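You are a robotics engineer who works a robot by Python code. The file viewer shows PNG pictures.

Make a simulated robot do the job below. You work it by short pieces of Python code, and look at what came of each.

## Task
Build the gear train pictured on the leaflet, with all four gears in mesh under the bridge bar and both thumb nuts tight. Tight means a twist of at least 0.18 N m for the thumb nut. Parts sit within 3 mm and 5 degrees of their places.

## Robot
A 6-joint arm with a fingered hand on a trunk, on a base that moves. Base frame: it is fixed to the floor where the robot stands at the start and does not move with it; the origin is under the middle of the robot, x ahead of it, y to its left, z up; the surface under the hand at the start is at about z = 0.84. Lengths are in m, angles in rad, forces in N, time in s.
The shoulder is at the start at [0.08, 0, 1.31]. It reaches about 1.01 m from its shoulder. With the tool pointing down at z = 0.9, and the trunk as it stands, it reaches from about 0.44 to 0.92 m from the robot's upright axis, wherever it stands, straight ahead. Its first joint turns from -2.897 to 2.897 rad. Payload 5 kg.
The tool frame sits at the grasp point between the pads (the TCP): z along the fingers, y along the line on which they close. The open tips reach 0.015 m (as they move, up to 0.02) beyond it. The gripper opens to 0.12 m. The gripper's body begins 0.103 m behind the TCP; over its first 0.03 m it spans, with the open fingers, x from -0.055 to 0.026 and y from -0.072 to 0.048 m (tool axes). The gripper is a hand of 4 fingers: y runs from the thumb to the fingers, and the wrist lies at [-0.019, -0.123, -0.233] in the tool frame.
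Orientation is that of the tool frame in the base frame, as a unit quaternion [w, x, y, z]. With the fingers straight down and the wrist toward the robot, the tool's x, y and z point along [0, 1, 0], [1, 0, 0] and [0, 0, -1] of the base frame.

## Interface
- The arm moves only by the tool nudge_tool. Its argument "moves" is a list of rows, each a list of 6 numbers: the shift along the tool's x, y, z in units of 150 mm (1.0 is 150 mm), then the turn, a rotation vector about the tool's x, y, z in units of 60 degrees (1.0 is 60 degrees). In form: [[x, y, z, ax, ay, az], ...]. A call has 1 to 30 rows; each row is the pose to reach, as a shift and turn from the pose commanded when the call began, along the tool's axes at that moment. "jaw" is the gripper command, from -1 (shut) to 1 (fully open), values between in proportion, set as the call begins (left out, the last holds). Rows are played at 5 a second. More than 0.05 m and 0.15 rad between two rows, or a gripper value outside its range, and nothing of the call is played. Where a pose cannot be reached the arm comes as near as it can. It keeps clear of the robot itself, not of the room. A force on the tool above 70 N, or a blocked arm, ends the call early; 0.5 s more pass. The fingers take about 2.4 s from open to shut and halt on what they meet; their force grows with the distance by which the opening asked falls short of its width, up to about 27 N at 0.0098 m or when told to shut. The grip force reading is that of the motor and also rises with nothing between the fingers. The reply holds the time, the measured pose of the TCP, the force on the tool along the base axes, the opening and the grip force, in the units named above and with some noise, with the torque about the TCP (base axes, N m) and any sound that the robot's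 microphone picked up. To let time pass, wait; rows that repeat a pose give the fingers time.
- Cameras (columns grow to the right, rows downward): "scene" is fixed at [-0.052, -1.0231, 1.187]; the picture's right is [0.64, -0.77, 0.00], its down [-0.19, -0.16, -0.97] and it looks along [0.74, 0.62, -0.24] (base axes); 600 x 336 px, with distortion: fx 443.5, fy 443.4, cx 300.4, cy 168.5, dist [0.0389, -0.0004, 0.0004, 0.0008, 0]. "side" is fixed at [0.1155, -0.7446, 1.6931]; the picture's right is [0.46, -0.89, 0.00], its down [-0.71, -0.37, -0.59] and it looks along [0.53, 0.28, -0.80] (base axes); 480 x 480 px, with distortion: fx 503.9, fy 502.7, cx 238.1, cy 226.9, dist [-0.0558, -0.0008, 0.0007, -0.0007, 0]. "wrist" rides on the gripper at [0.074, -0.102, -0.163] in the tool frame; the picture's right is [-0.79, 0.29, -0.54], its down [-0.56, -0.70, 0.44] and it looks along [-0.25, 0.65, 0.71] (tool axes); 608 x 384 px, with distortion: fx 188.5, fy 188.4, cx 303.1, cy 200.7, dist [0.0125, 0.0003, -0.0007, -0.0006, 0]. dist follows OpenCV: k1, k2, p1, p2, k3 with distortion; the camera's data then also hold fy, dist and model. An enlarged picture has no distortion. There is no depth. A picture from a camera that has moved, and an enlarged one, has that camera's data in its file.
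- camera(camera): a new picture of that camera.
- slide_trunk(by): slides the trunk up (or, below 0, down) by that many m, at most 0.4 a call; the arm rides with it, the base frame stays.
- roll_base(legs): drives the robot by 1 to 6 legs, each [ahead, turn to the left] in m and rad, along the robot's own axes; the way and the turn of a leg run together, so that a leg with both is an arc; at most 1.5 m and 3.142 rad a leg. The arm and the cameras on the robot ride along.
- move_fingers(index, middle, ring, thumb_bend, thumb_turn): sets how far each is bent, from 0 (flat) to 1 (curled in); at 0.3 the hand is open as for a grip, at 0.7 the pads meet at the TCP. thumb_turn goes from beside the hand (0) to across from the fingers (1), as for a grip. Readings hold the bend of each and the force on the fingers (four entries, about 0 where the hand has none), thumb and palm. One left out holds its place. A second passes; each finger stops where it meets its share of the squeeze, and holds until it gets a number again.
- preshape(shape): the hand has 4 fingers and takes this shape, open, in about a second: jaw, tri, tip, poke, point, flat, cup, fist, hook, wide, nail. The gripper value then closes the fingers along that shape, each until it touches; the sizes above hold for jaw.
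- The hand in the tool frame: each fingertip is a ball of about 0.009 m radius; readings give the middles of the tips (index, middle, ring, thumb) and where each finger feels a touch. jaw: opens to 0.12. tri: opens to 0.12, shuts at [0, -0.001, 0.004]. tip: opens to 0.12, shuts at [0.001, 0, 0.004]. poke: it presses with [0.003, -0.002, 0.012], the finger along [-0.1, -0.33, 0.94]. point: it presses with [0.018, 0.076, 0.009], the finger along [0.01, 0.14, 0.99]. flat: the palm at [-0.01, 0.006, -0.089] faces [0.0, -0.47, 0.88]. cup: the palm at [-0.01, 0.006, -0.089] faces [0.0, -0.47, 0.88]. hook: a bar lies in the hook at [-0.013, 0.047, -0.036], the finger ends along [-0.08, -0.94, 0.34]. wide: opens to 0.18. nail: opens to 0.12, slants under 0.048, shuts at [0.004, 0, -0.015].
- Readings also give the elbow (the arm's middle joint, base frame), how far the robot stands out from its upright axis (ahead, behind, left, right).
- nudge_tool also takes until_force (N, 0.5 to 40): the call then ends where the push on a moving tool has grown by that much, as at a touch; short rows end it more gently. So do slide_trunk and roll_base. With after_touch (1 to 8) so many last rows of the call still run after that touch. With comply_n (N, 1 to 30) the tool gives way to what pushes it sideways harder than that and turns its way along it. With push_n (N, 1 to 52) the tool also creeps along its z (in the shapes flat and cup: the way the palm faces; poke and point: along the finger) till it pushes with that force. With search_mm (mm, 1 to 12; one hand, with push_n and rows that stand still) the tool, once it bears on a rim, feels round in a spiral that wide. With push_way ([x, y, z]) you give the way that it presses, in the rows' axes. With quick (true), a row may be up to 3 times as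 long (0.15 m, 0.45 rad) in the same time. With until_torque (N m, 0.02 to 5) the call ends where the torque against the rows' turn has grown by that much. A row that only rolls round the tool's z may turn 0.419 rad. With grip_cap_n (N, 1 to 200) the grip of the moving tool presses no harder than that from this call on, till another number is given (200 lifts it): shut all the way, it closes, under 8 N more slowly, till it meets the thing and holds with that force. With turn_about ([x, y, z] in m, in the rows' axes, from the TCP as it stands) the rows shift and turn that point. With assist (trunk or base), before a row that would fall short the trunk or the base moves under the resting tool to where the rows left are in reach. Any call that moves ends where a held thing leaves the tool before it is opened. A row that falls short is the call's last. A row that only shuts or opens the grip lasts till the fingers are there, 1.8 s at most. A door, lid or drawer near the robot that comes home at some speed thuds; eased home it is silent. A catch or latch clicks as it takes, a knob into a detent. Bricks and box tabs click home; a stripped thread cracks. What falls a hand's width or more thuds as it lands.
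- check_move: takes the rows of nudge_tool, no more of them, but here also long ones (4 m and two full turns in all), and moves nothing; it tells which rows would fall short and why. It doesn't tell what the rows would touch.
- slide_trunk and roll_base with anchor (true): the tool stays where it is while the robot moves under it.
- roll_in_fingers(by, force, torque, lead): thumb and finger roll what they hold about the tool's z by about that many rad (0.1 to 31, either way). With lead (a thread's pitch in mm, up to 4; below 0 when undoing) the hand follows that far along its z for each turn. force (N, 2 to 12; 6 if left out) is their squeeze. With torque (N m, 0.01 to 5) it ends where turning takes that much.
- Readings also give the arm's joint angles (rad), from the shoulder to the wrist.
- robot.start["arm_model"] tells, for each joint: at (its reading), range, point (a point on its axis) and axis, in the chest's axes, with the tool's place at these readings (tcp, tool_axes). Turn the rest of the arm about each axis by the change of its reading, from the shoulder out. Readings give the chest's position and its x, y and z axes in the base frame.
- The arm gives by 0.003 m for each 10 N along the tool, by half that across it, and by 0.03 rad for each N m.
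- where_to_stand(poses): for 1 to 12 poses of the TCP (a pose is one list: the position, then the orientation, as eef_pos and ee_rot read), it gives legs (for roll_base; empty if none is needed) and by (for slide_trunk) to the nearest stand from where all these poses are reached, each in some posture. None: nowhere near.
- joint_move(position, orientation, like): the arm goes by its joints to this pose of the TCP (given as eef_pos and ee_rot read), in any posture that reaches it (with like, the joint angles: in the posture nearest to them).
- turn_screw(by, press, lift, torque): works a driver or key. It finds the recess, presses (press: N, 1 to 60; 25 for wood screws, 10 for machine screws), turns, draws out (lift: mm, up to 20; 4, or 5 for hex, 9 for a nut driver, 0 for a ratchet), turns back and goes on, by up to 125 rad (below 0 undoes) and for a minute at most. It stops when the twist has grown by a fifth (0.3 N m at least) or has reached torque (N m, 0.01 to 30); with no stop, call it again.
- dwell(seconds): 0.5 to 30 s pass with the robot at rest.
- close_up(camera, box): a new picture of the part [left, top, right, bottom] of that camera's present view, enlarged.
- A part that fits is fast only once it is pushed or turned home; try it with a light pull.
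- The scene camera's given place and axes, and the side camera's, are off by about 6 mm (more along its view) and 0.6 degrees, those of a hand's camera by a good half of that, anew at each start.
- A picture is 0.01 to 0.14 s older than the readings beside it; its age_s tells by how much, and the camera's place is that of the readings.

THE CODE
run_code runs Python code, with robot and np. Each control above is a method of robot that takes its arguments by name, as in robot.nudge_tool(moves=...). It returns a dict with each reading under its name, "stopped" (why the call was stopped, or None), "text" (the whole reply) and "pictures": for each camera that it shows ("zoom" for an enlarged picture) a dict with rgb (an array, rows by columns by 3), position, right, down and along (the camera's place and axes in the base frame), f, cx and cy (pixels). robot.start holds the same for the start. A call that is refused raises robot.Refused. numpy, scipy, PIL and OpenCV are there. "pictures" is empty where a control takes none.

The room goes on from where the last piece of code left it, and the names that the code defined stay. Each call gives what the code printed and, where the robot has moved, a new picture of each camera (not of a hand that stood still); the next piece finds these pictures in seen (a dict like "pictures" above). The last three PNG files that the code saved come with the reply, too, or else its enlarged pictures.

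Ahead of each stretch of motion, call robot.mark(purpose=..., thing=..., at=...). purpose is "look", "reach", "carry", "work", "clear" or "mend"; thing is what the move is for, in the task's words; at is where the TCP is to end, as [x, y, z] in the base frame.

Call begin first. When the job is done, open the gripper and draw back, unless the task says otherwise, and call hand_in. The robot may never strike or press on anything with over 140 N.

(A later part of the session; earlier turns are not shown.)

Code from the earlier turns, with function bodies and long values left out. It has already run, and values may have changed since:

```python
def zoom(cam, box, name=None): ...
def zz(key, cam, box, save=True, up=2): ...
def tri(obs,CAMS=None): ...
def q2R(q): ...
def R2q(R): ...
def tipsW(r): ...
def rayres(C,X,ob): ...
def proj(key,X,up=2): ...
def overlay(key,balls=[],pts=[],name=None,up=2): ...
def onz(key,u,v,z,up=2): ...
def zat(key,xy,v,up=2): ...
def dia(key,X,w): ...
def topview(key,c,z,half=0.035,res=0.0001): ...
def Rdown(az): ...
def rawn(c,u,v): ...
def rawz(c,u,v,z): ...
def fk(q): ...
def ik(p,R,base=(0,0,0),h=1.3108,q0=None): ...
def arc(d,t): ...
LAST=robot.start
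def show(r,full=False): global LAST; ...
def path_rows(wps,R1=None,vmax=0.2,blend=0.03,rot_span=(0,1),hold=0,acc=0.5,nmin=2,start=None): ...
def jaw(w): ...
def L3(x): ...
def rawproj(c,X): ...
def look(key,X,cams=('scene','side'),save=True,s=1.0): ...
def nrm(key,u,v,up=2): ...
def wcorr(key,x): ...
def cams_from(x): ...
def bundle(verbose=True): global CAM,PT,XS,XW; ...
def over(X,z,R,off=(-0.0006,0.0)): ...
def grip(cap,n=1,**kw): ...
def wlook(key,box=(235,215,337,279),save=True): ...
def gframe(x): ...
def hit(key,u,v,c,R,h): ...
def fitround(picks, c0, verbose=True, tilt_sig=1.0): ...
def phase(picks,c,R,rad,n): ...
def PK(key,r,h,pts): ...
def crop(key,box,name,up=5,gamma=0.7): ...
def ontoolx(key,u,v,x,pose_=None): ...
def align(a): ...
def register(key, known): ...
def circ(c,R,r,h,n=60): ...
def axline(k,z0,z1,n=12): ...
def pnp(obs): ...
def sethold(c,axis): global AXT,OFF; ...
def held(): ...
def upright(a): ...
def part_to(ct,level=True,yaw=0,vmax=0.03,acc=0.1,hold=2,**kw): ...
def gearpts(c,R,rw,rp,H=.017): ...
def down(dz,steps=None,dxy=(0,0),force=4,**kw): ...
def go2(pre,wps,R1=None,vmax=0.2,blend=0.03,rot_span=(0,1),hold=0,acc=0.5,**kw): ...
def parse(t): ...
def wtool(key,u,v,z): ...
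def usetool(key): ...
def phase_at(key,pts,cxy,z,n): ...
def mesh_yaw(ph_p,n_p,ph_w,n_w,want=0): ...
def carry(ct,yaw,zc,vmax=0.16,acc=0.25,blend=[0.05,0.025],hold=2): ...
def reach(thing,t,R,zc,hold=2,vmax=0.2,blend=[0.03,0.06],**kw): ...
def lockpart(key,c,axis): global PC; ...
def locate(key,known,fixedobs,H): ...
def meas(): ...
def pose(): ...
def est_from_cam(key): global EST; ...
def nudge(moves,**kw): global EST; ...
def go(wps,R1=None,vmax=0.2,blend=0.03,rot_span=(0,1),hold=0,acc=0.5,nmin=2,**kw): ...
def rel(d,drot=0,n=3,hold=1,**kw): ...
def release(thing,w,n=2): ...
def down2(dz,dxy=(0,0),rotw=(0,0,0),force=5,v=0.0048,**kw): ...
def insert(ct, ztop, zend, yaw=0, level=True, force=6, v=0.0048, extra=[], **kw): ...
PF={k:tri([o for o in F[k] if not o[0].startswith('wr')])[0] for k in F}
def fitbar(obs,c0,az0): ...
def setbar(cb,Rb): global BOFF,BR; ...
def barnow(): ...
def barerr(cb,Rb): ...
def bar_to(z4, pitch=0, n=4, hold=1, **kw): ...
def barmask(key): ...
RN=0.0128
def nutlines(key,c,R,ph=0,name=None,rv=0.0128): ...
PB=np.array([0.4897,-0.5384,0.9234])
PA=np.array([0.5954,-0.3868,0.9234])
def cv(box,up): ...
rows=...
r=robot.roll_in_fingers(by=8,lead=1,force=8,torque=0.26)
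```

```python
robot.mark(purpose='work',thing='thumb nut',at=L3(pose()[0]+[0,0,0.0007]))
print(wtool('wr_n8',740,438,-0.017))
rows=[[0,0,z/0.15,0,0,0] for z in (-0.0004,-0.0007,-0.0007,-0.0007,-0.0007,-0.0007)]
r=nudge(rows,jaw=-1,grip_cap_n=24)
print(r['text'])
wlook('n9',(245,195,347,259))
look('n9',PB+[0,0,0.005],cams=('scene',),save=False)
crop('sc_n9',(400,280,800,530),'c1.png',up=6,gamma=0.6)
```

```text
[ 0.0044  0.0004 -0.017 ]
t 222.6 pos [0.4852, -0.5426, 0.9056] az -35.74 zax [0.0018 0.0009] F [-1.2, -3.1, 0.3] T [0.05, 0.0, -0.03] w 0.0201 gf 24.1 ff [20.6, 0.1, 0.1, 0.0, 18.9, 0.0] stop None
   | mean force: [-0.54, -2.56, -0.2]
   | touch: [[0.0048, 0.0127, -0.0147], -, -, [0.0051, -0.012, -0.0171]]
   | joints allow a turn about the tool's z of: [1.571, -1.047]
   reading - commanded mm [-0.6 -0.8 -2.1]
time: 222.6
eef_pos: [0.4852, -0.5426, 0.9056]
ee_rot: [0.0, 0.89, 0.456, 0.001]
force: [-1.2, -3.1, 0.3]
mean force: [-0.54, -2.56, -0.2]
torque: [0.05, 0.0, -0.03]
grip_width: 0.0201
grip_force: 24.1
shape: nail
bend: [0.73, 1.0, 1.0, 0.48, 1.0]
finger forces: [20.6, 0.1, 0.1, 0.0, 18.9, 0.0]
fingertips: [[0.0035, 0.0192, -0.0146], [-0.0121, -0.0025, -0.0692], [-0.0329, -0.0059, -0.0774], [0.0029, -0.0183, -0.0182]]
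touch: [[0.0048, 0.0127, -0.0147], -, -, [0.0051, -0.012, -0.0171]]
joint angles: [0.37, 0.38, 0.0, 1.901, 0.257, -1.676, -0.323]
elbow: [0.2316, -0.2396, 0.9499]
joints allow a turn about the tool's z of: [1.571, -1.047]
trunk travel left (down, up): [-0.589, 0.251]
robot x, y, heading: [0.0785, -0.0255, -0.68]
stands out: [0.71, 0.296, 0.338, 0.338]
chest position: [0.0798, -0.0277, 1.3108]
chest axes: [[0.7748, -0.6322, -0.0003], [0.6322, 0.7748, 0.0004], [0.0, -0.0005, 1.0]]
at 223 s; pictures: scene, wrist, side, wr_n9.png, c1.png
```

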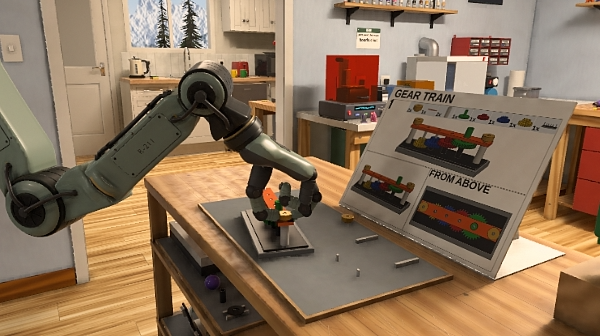

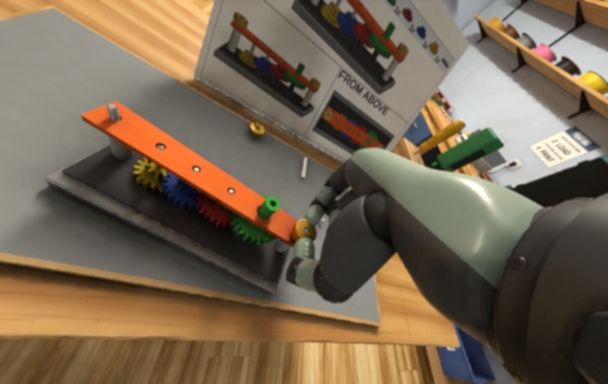

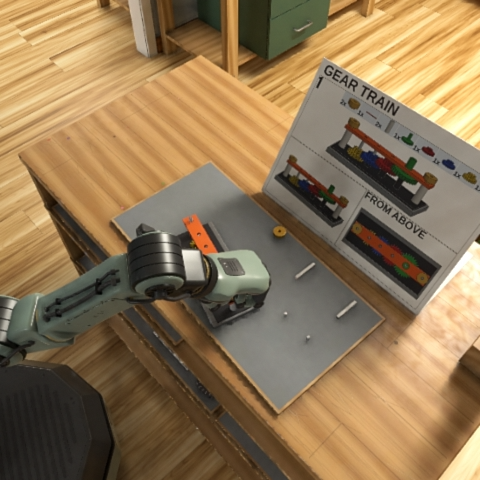

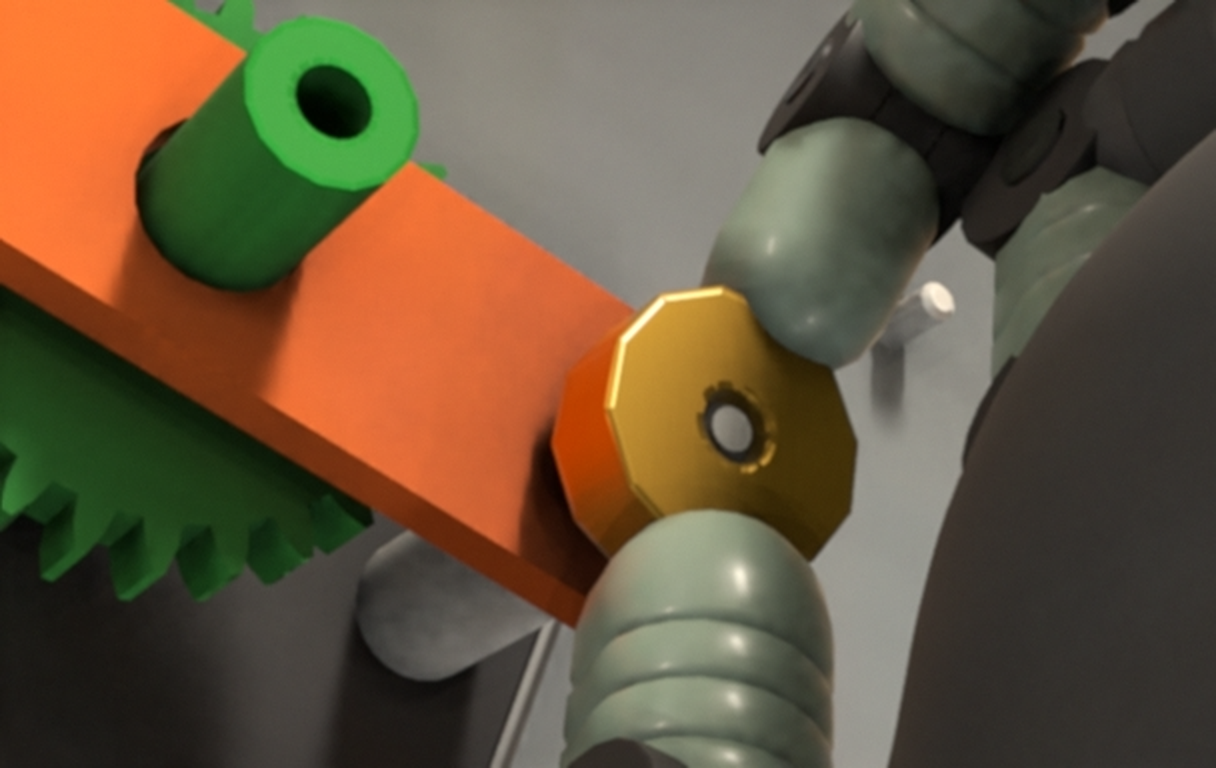

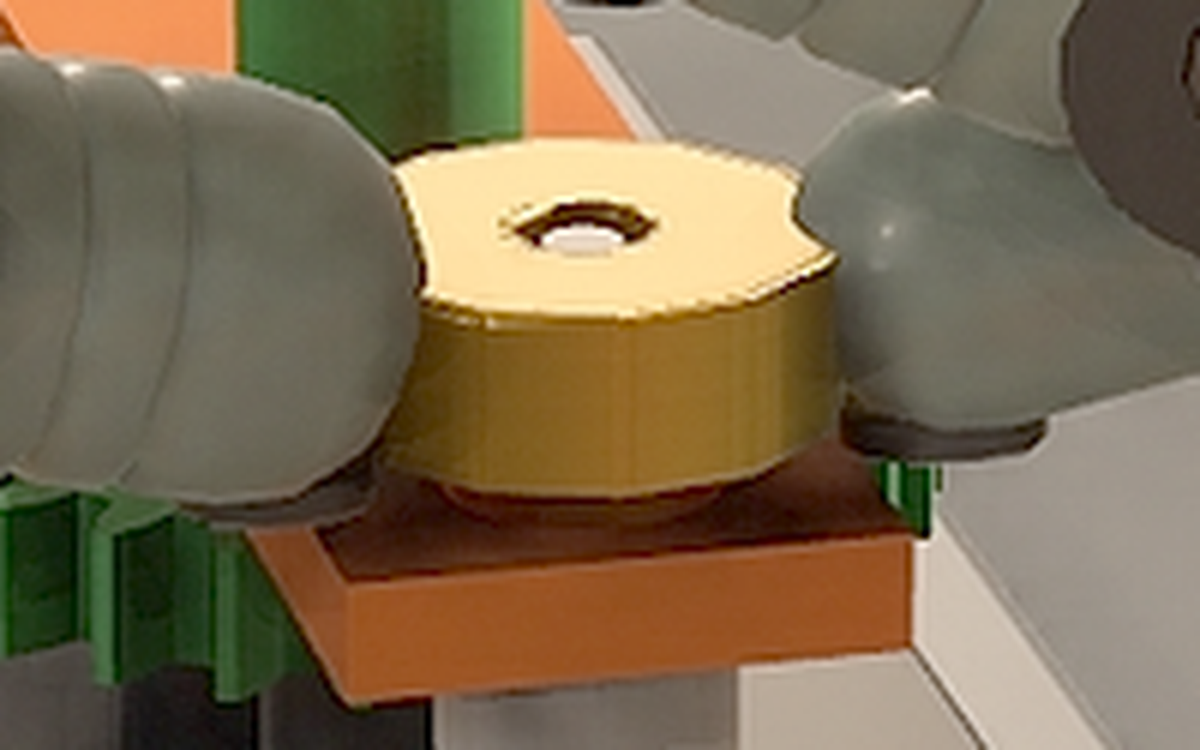

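```python
robot.mark(purpose='work',thing='thumb nut',at=L3(pose()[0]))
rows=[[0,0,0,0,0,a/(np.pi/3)] for a in np.arange(1,21)*0.028]
r=robot.nudge_tool(moves=rows,until_torque=0.22,turn_about=[0.0042,0.0,0.0])
show(r); print(r['text']); EST=meas()
wlook('n10',(245,195,347,259))
look('n10',PB+[0,0,0.005],cams=('scene',),save=False)
crop('sc_n10',(400,280,800,530),'c1.png',up=6,gamma=0.6)
```

```text
t 227.6 pos [0.4818, -0.5449, 0.9066] az -58.32 zax [0.014  0.0019] F [-3.4, -2.5, -0.2] T [0.01, -0.08, 0.25] w 0.0167 gf 24.4 ff [18.0, 0.1, 0.0, 0.1, 20.9, 0.1] stop stopped in row 15: the torque grew by the amount asked; the commanded pose is now the measured one
   | touch: [[0.0051, 0.0111, -0.0153], -, -, [0.0075, -0.0127, -0.0168]]
   | joints allow a turn about the tool's z of: [1.222, -1.396]
   | stopped in row 15: the torque grew by the amount asked; the commanded pose is now the measured one
time: 227.6
eef_pos: [0.4818, -0.5449, 0.9066]
ee_rot: [0.001, 0.962, 0.273, 0.007]
force: [-3.4, -2.5, -0.2]
torque: [0.01, -0.08, 0.25]
grip_width: 0.0167
grip_force: 24.4
shape: nail
bend: [0.73, 1.0, 1.0, 0.48, 1.0]
finger forces: [18.0, 0.1, 0.0, 0.1, 20.9, 0.1]
fingertips: [[0.0038, 0.0163, -0.0149], [-0.0121, -0.0025, -0.0692], [-0.0324, -0.0047, -0.0787], [0.0017, -0.0172, -0.0172]]
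touch: [[0.0051, 0.0111, -0.0153], -, -, [0.0075, -0.0127, -0.0168]]
joint angles: [0.284, 0.34, 0.0, 1.965, -0.019, -1.651, 0.047]
elbow: [0.238, -0.2219, 0.9395]
joints allow a turn about the tool's z of: [1.222, -1.396]
trunk travel left (down, up): [-0.589, 0.251]
robot x, y, heading: [0.0785, -0.0255, -0.68]
stands out: [0.706, 0.296, 0.338, 0.338]
chest position: [0.079, -0.0282, 1.3097]
chest axes: [[0.7749, -0.6321, 0.0001], [0.6321, 0.7749, 0.0007], [-0.0005, -0.0005, 1.0]]
stopped in row 15: the torque grew by the amount asked; the commanded pose is now the measured one
at 228 s; pictures: scene, wrist, side, wr_n10.png, c1.png
```

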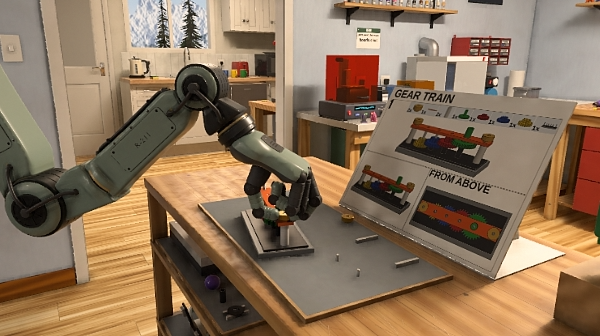

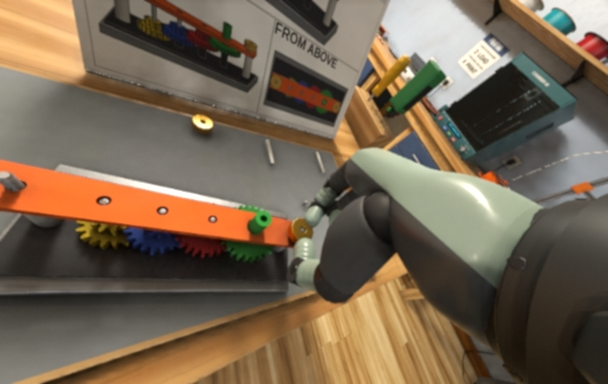

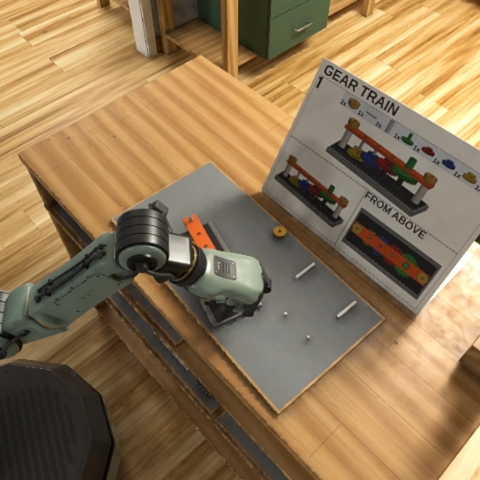

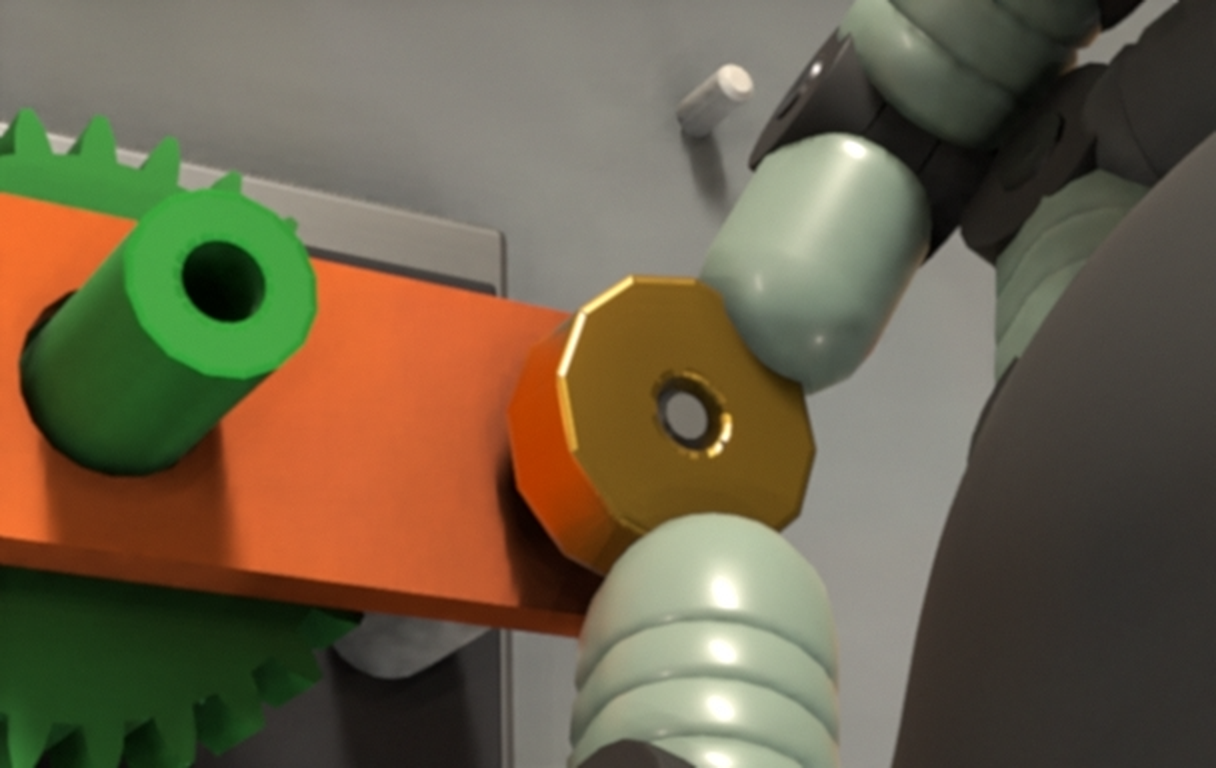

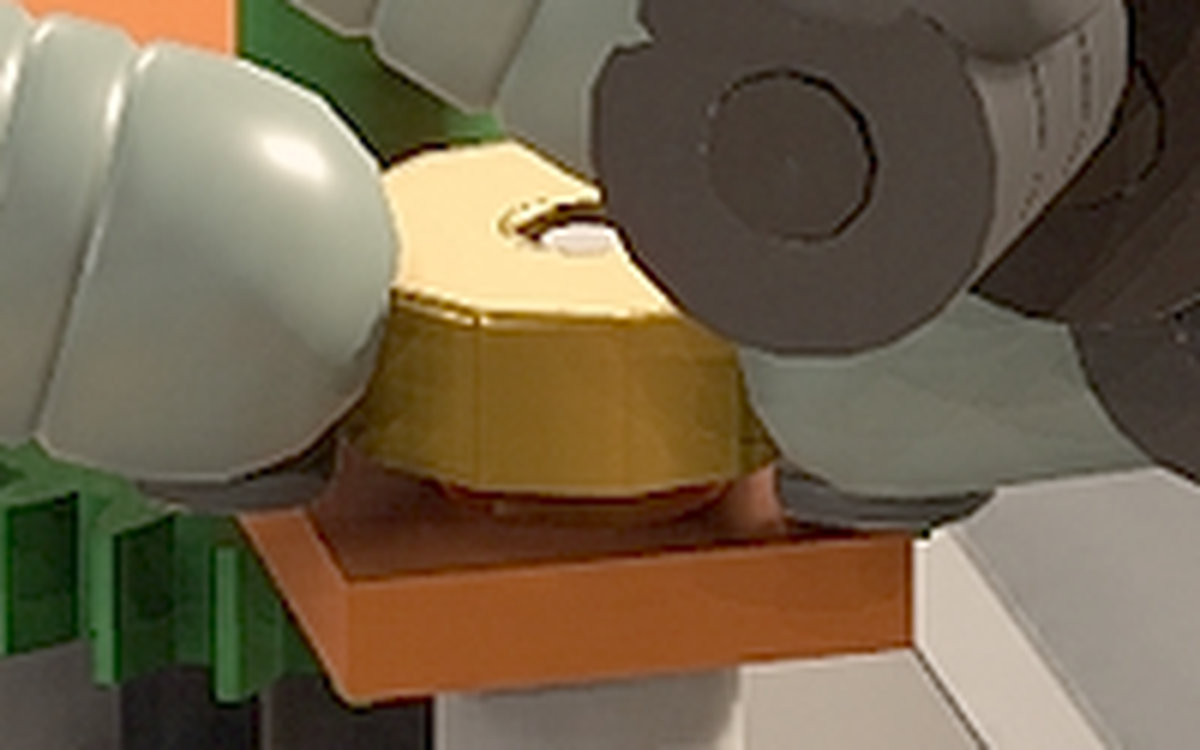

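```python
pn1=np.array([0.6401,-0.5361,0.8442]); Rn1=Rdown(-52.8)
t2=wtool('wr_n2',575,-6,-0.018); print(t2, pn1+Rn1@t2)
print(PF.keys()); print(PF.get('nut2'))
look('m0',np.array([0.6879,-0.538,0.858]))
```

```text
[ 0.0348  0.0303 -0.018 ] [ 0.6862 -0.5392  0.8622]
dict_keys(['postA', 'ax1', 'ax2', 'ax3', 'ax4', 'postB', 'h0', 'h1', 'h2', 'h3', 'h4', 'h5', 'bc0', 'bc1', 'bc2', 'bc3', 'bc3b', 'nut1', 'nut2', 'blue', 'green', 'yellow', 'red', 'sp1', 'sp2', 'pl0', 'pl1', 'pl2'])
[ 0.6879 -0.538   0.8623]
at 228 s; pictures: sc_m0.png, sd_m0.png
```

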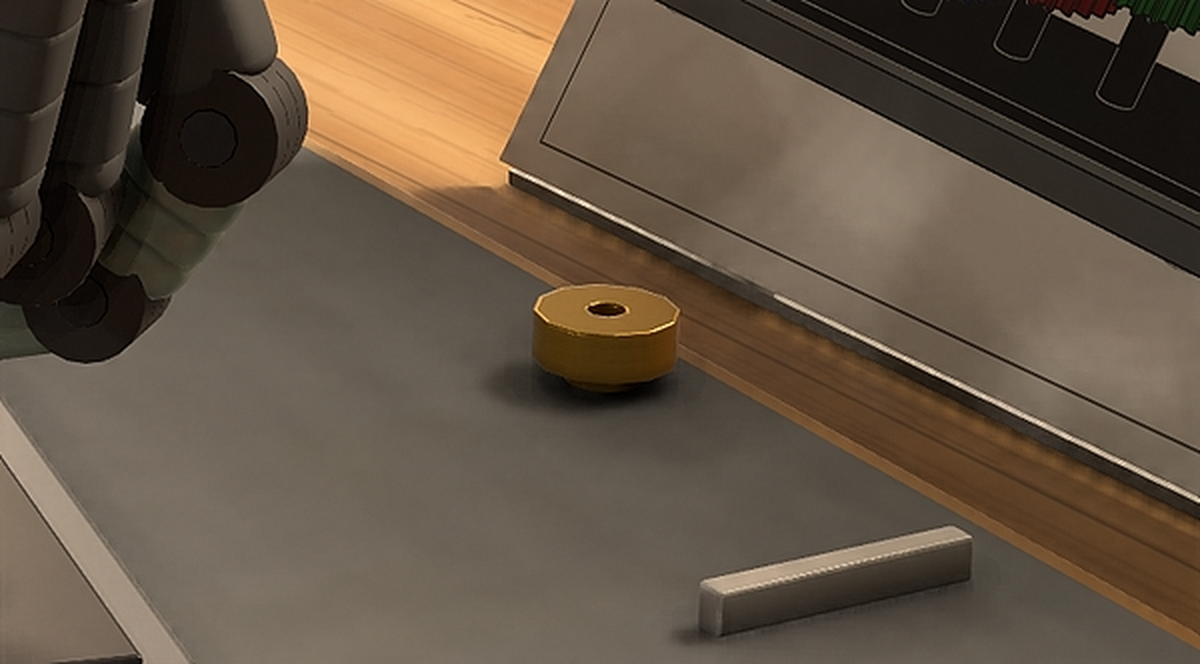

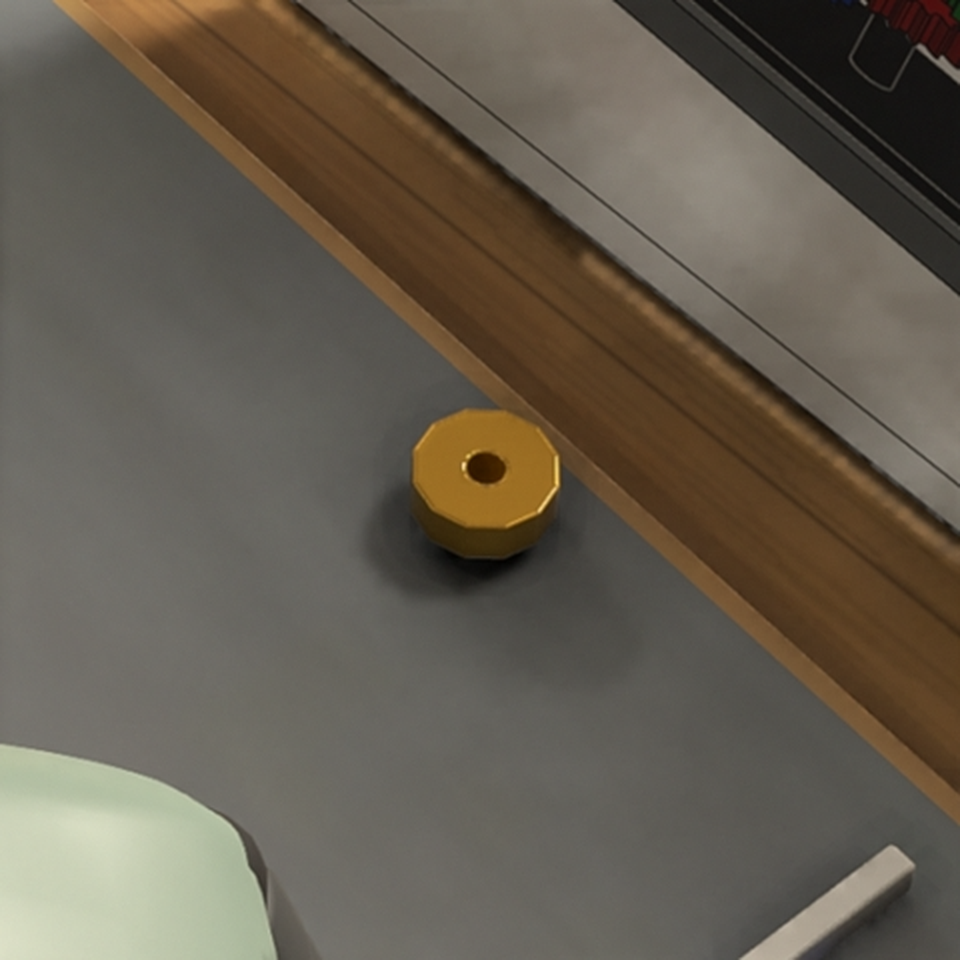

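```python
N2=np.array([0.6862,-0.5387,0.8623])
R2=Rdown(-58); t=over(N2,0.8445,R2,off=(0.0037,-0.001))
p,Rt=pose()
rows=path_rows([[p[0],p[1],0.948],[t[0],t[1],0.948],t],R2,0.2,[0.018,0.06],(0.15,0.8),2,0.25)
ck=robot.check_move(moves=rows); print(ck['text'][:400]); print(len(rows),t)
r=release('thumb nut',0.037,n=3)
r=reach('thumb nut',t,R2,0.948,blend=[0.018,0.06])
wlook('m1',(245,195,347,259))
look('m1',np.array([0.6879,-0.538,0.858]),cams=('scene',))
look('b1',PB,cams=('scene',))
```

```text
every row is in reach
fingertips at the last pose, as now bent (base frame): [[0.696, -0.553, 0.859], [0.673, -0.545, 0.913], [0.654, -0.554, 0.922], [0.676, -0.525, 0.861]]
14 [ 0.6836 -0.5415  0.8445]
t 230.2 pos [0.4817, -0.5452, 0.9064] az -58.07 zax [0.0203 0.0017] F [-0.8, 0.0, 0.9] T [0.01, -0.01, 0.0] w 0.0378 gf 0.1 ff [0.1, 0.0, 0.1, 0.0, 0.1, 0.1] stop None
   | mean force: [-0.78, -0.53, 0.29]
   | joints allow a turn about the tool's z of: [1.222, -1.396]
   reading - commanded mm [-0.1 -0.3 -0.2]
t 233.2 pos [0.6869, -0.5426, 0.8442] az -58.57 zax [-0.0066 -0.006 ] F [0.2, 0.0, 0.3] T [-0.04, -0.03, 0.02] w 0.0378 gf 0.1 ff [0.0, 0.0, 0.0, 0.0, 0.0, 0.0] stop None
   | mean force: [-0.08, 0.05, -0.53]
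   | joints allow a turn about the tool's z of: [1.222, -1.571]
   reading - commanded mm [ 3.3 -1.1 -0.3]
at 233 s; pictures: scene, wrist, side, wr_m1.png, sc_m1.png, sc_b1.png
```

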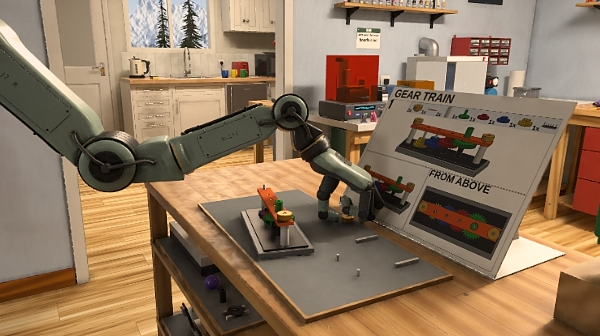

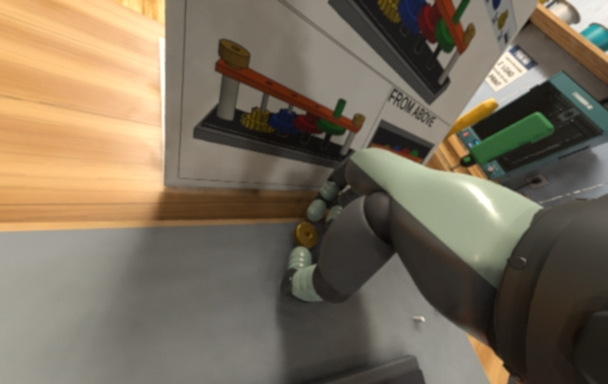

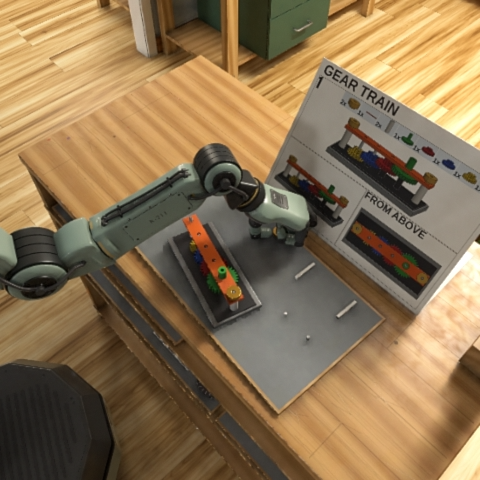

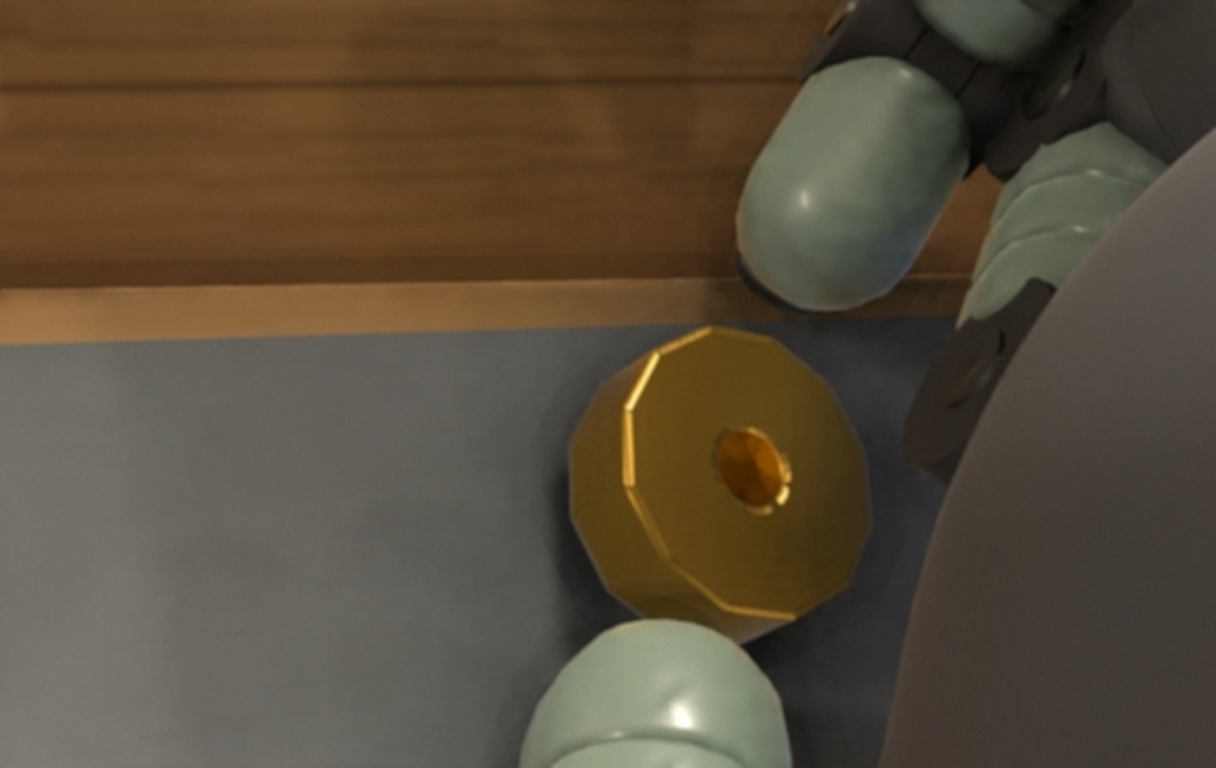

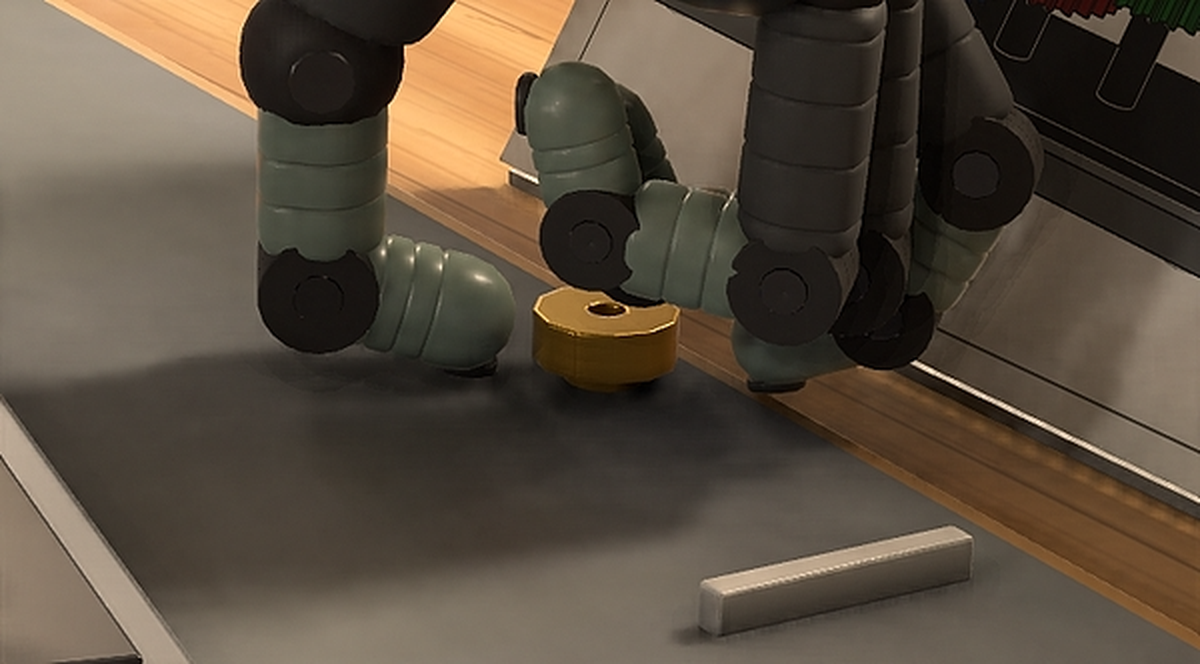

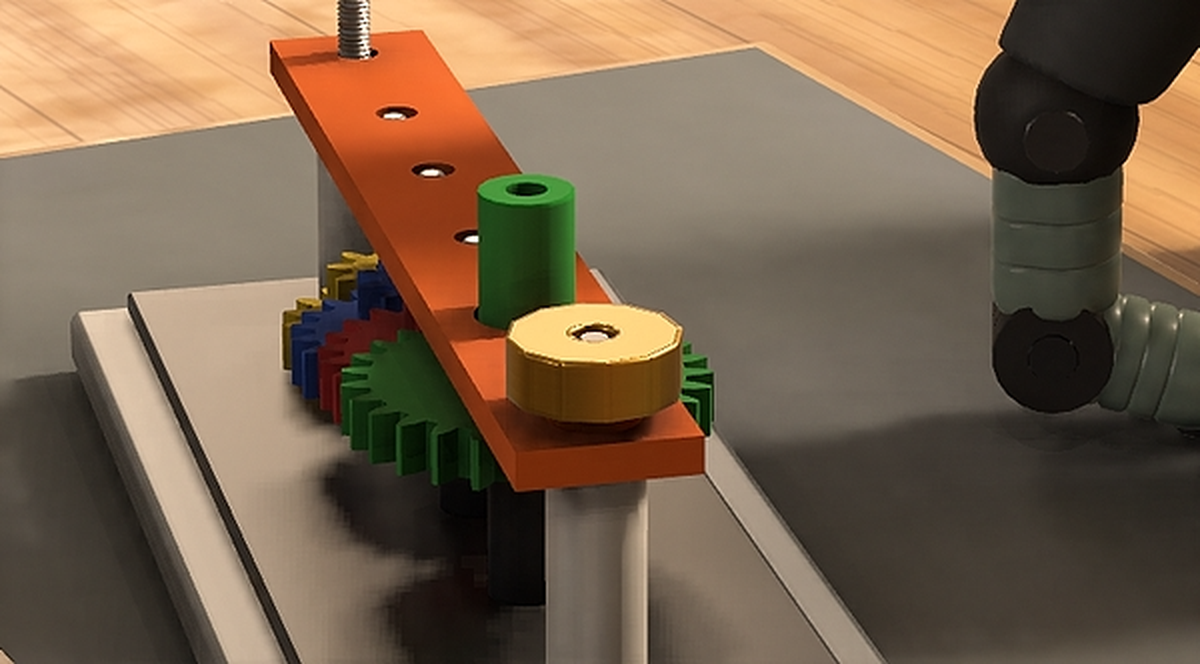

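```python
for z in (-0.016,-0.017,-0.018,-0.019): print(wtool('wr_m1',753,470,z))
p,Rt=pose(); pm,Rm=meas()
print(p,pm, Rm.T@(PF['nut2']-pm), Rm.T@(N2-pm))
print(LAST['fingertips'])
ft=np.array(LAST['fingertips'])
overlay('sc_m1',balls=[(pm+Rm@ft[0],0.009),(pm+Rm@ft[3],0.009)],pts=[PF['nut2']],name='c1.png')
pn2,Rn2=np.array([0.6401,-0.5372,0.8449]),Rdown(-52.7)
overlay('sc_n2',balls=[(pn2+Rn2@np.array([0.0043,0.0179,-0.0135]),0.009),(pn2+Rn2@np.array([0.0026,-0.0206,-0.0168]),0.009)],name='c2.png')
```

```text
[ 0.0018 -0.0009 -0.016 ]
[ 0.0023 -0.0016 -0.017 ]
[ 0.0028 -0.0023 -0.018 ]
[ 0.0032 -0.003  -0.019 ]
[ 0.6844 -0.5418  0.8444] [ 0.6869 -0.5426  0.8442] [ 0.0031 -0.0033 -0.0182] [ 0.0013 -0.0037 -0.0181]
[[0.002, 0.0279, -0.0149], [-0.0118, -0.0047, -0.0551], [-0.0328, -0.0079, -0.0656], [0.0032, -0.0283, -0.0161]]
at 233 s; pictures: c1.png, c2.png
```

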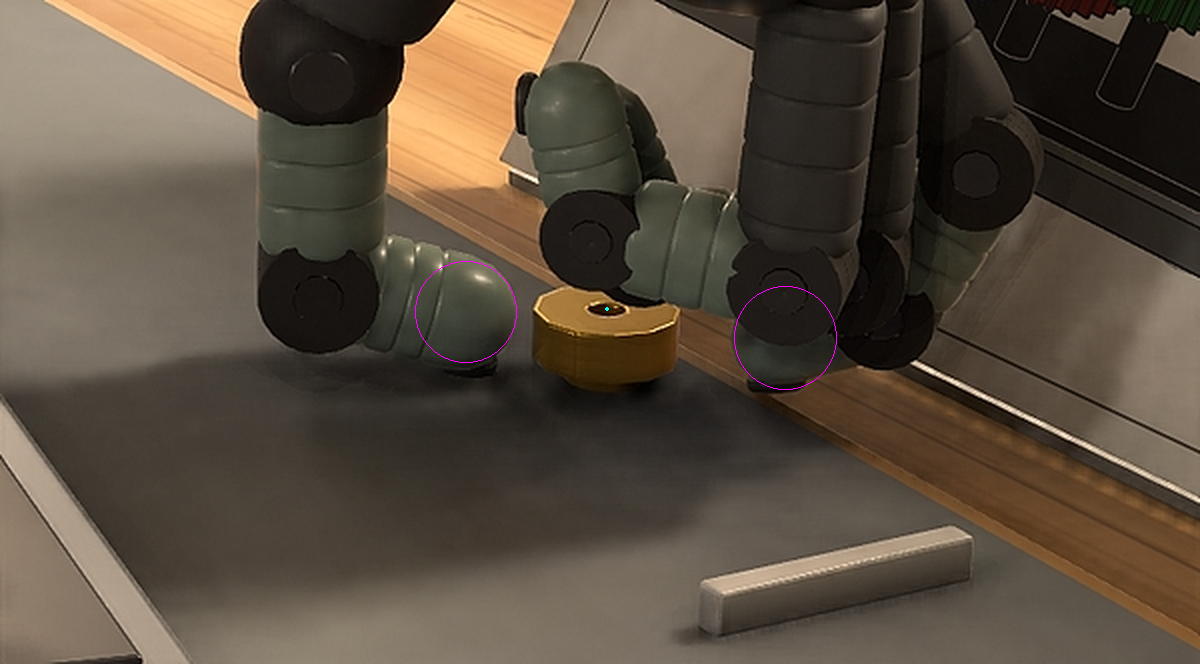

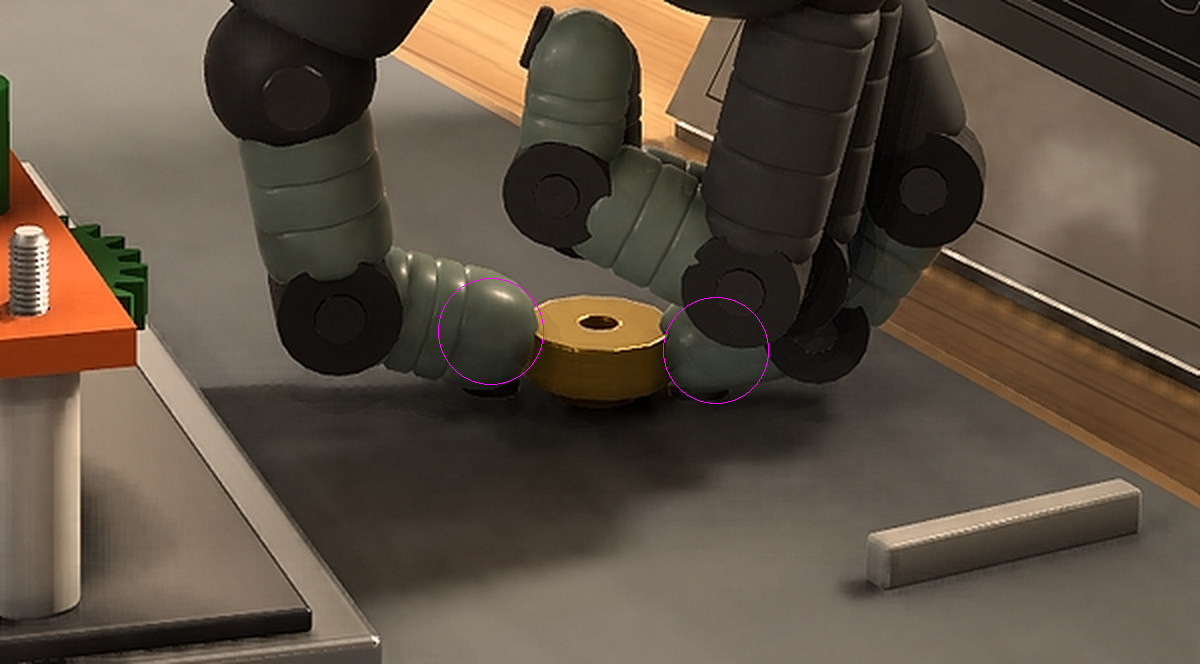

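```python
robot.mark(purpose='reach',thing='thumb nut',at=L3(pose()[0]+pose()[1]@np.array([-0.0005,-0.0016,-0.0004])))
d=np.array([-0.0005,-0.0016,-0.0004])/0.15
r=nudge([list(d*0.7)+[0,0,0]]+[list(d)+[0,0,0]]*5,jaw=-1,grip_cap_n=9)
wlook('m2',(245,195,347,259))
look('m2',np.array([0.6879,-0.538,0.858]),cams=('scene',))
crop('sc_m2',(500,260,700,420),'c1.png',up=7,gamma=0.7)
```

```text
t 234.9 pos [0.6842, -0.5414, 0.8432] az -58.57 zax [-0.0047 -0.0055] F [0.8, -0.2, 1.0] T [0.01, 0.05, 0.01] w 0.0204 gf 8.9 ff [7.7, 0.1, 0.0, 0.0, 7.7, 0.0] stop None
   | mean force: [-0.01, -0.17, 0.48]
   | touch: [[0.0025, 0.012, -0.0155], -, -, [0.0052, -0.0135, -0.0171]]
   | joints allow a turn about the tool's z of: [1.222, -1.571]
   reading - commanded mm [ 1.  -0.7 -1.6]
at 235 s; pictures: scene, wrist, side, wr_m2.png, sc_m2.png, c1.png
```

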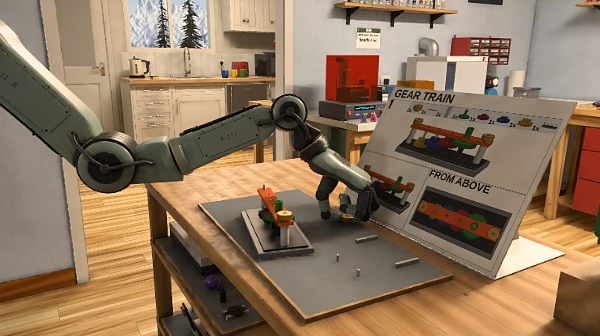

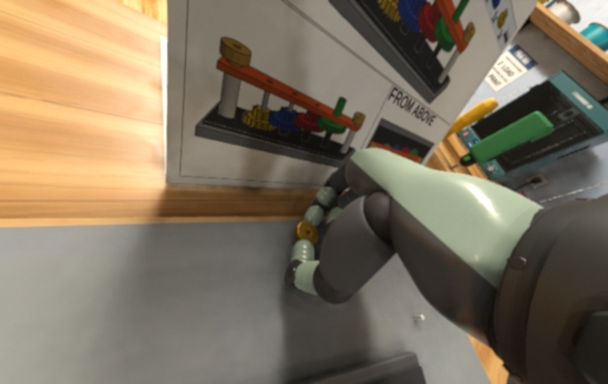

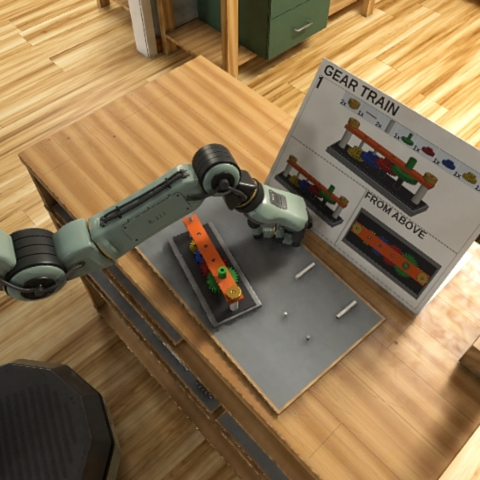

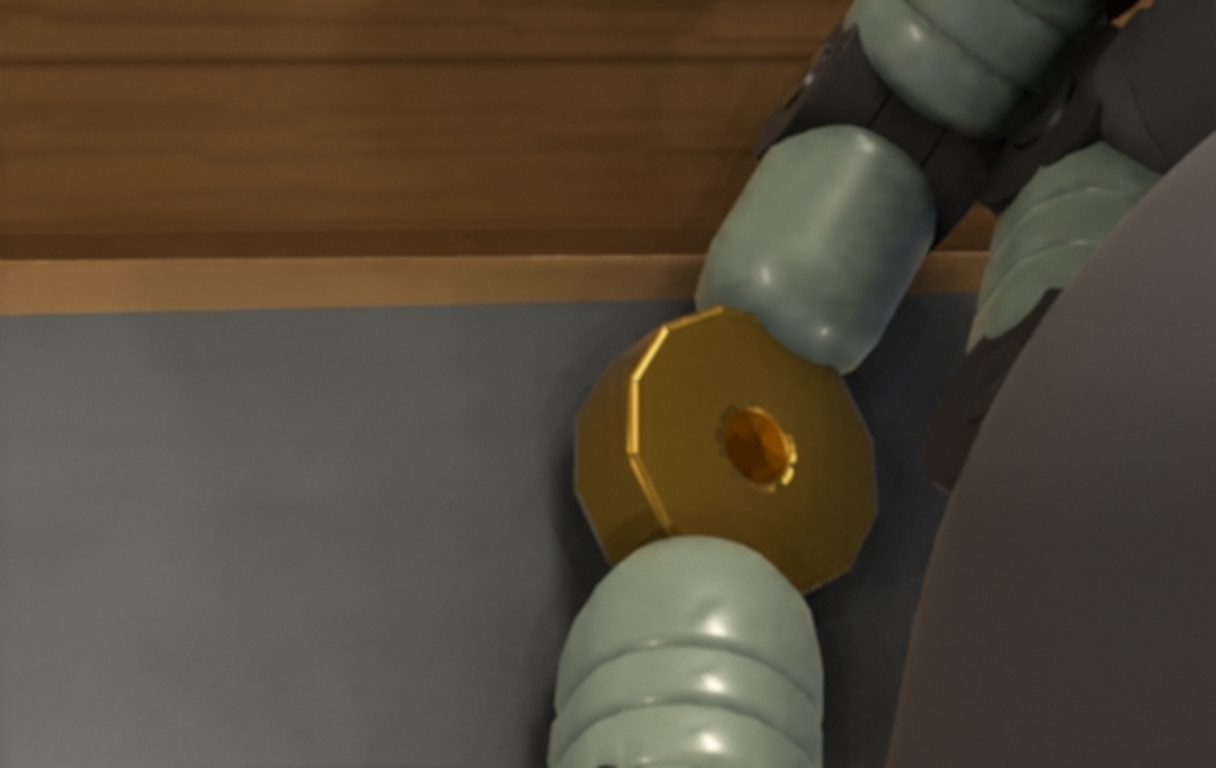

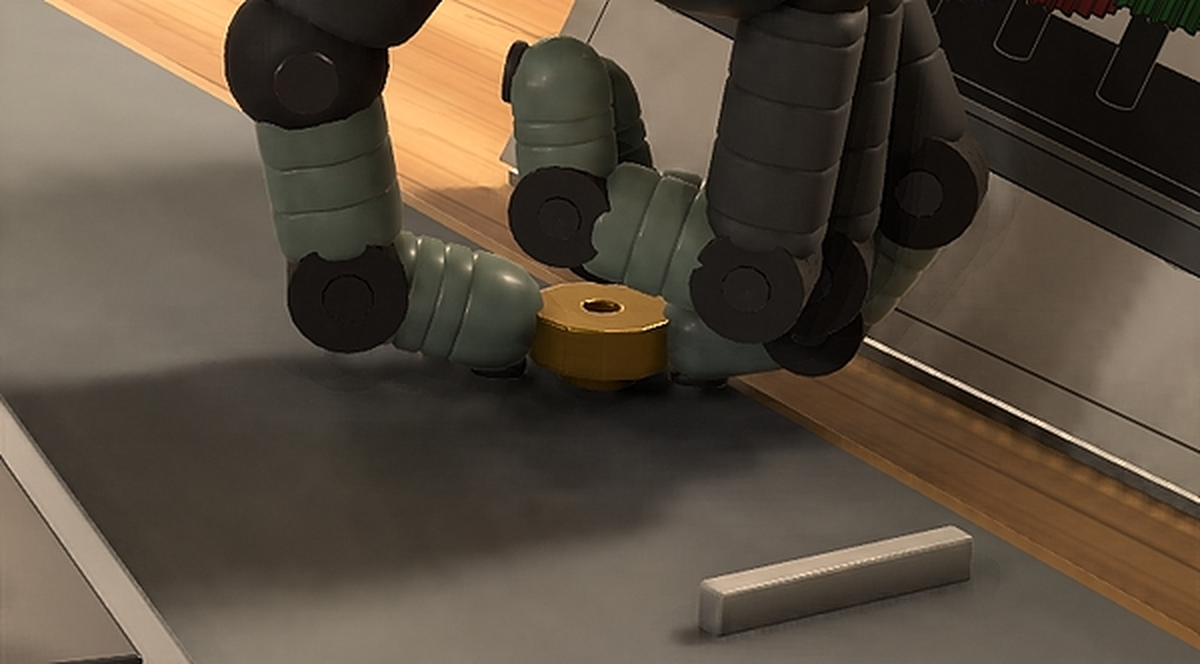

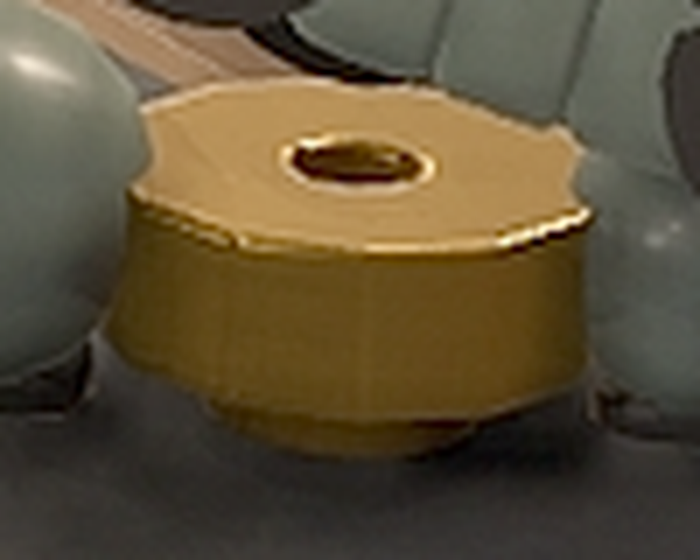

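```python
usetool('wr_m2')
s=cv((500,260),7)
pk=PK('wr_m2',RN-0.0002,0.0127,[(722,310),(666,329),(636,378),(632,453),(874,443),(878,511),(851,570),(802,594)])+PK('wr_m2',RN,0.0034,[(612,364),(577,416),(575,488)])+PK('wr_m2',0,0.013,[(757,448)])
pk+=PK('sc_m2',0,0.013,s([(357,160)]))+PK('sc_m2',RN-0.0004,0.0127,s([(330,78),(365,252),(502,246),(235,243),(587,220)]))+PK('sc_m2',RN-0.0002,0.003,s([(358,423),(495,416),(222,402)]))+PK('sc_m2',0.007,0.0,s([(350,459)]))
c,R=fitround(pk,np.array([0.687,-0.538,0.85]))
nutlines('wr_m2',c,R); nutlines('sc_m2',c,R)
look('a0',PA,cams=('scene','side'),save=False); overlay('sc_a0',pts=[PA],name='c1.png')
```

```text
bottom centre [ 0.6857 -0.5379  0.8506] axis [ 0.0229 -0.0047  0.9997] tilt deg 1.34 rms 0.28
 in tool [ 0.0034 -0.0013 -0.0064] [ 0.0121  0.0173 -0.9998]
at 235 s; pictures: wr_m2_o.png, sc_m2_o.png, c1.png
```

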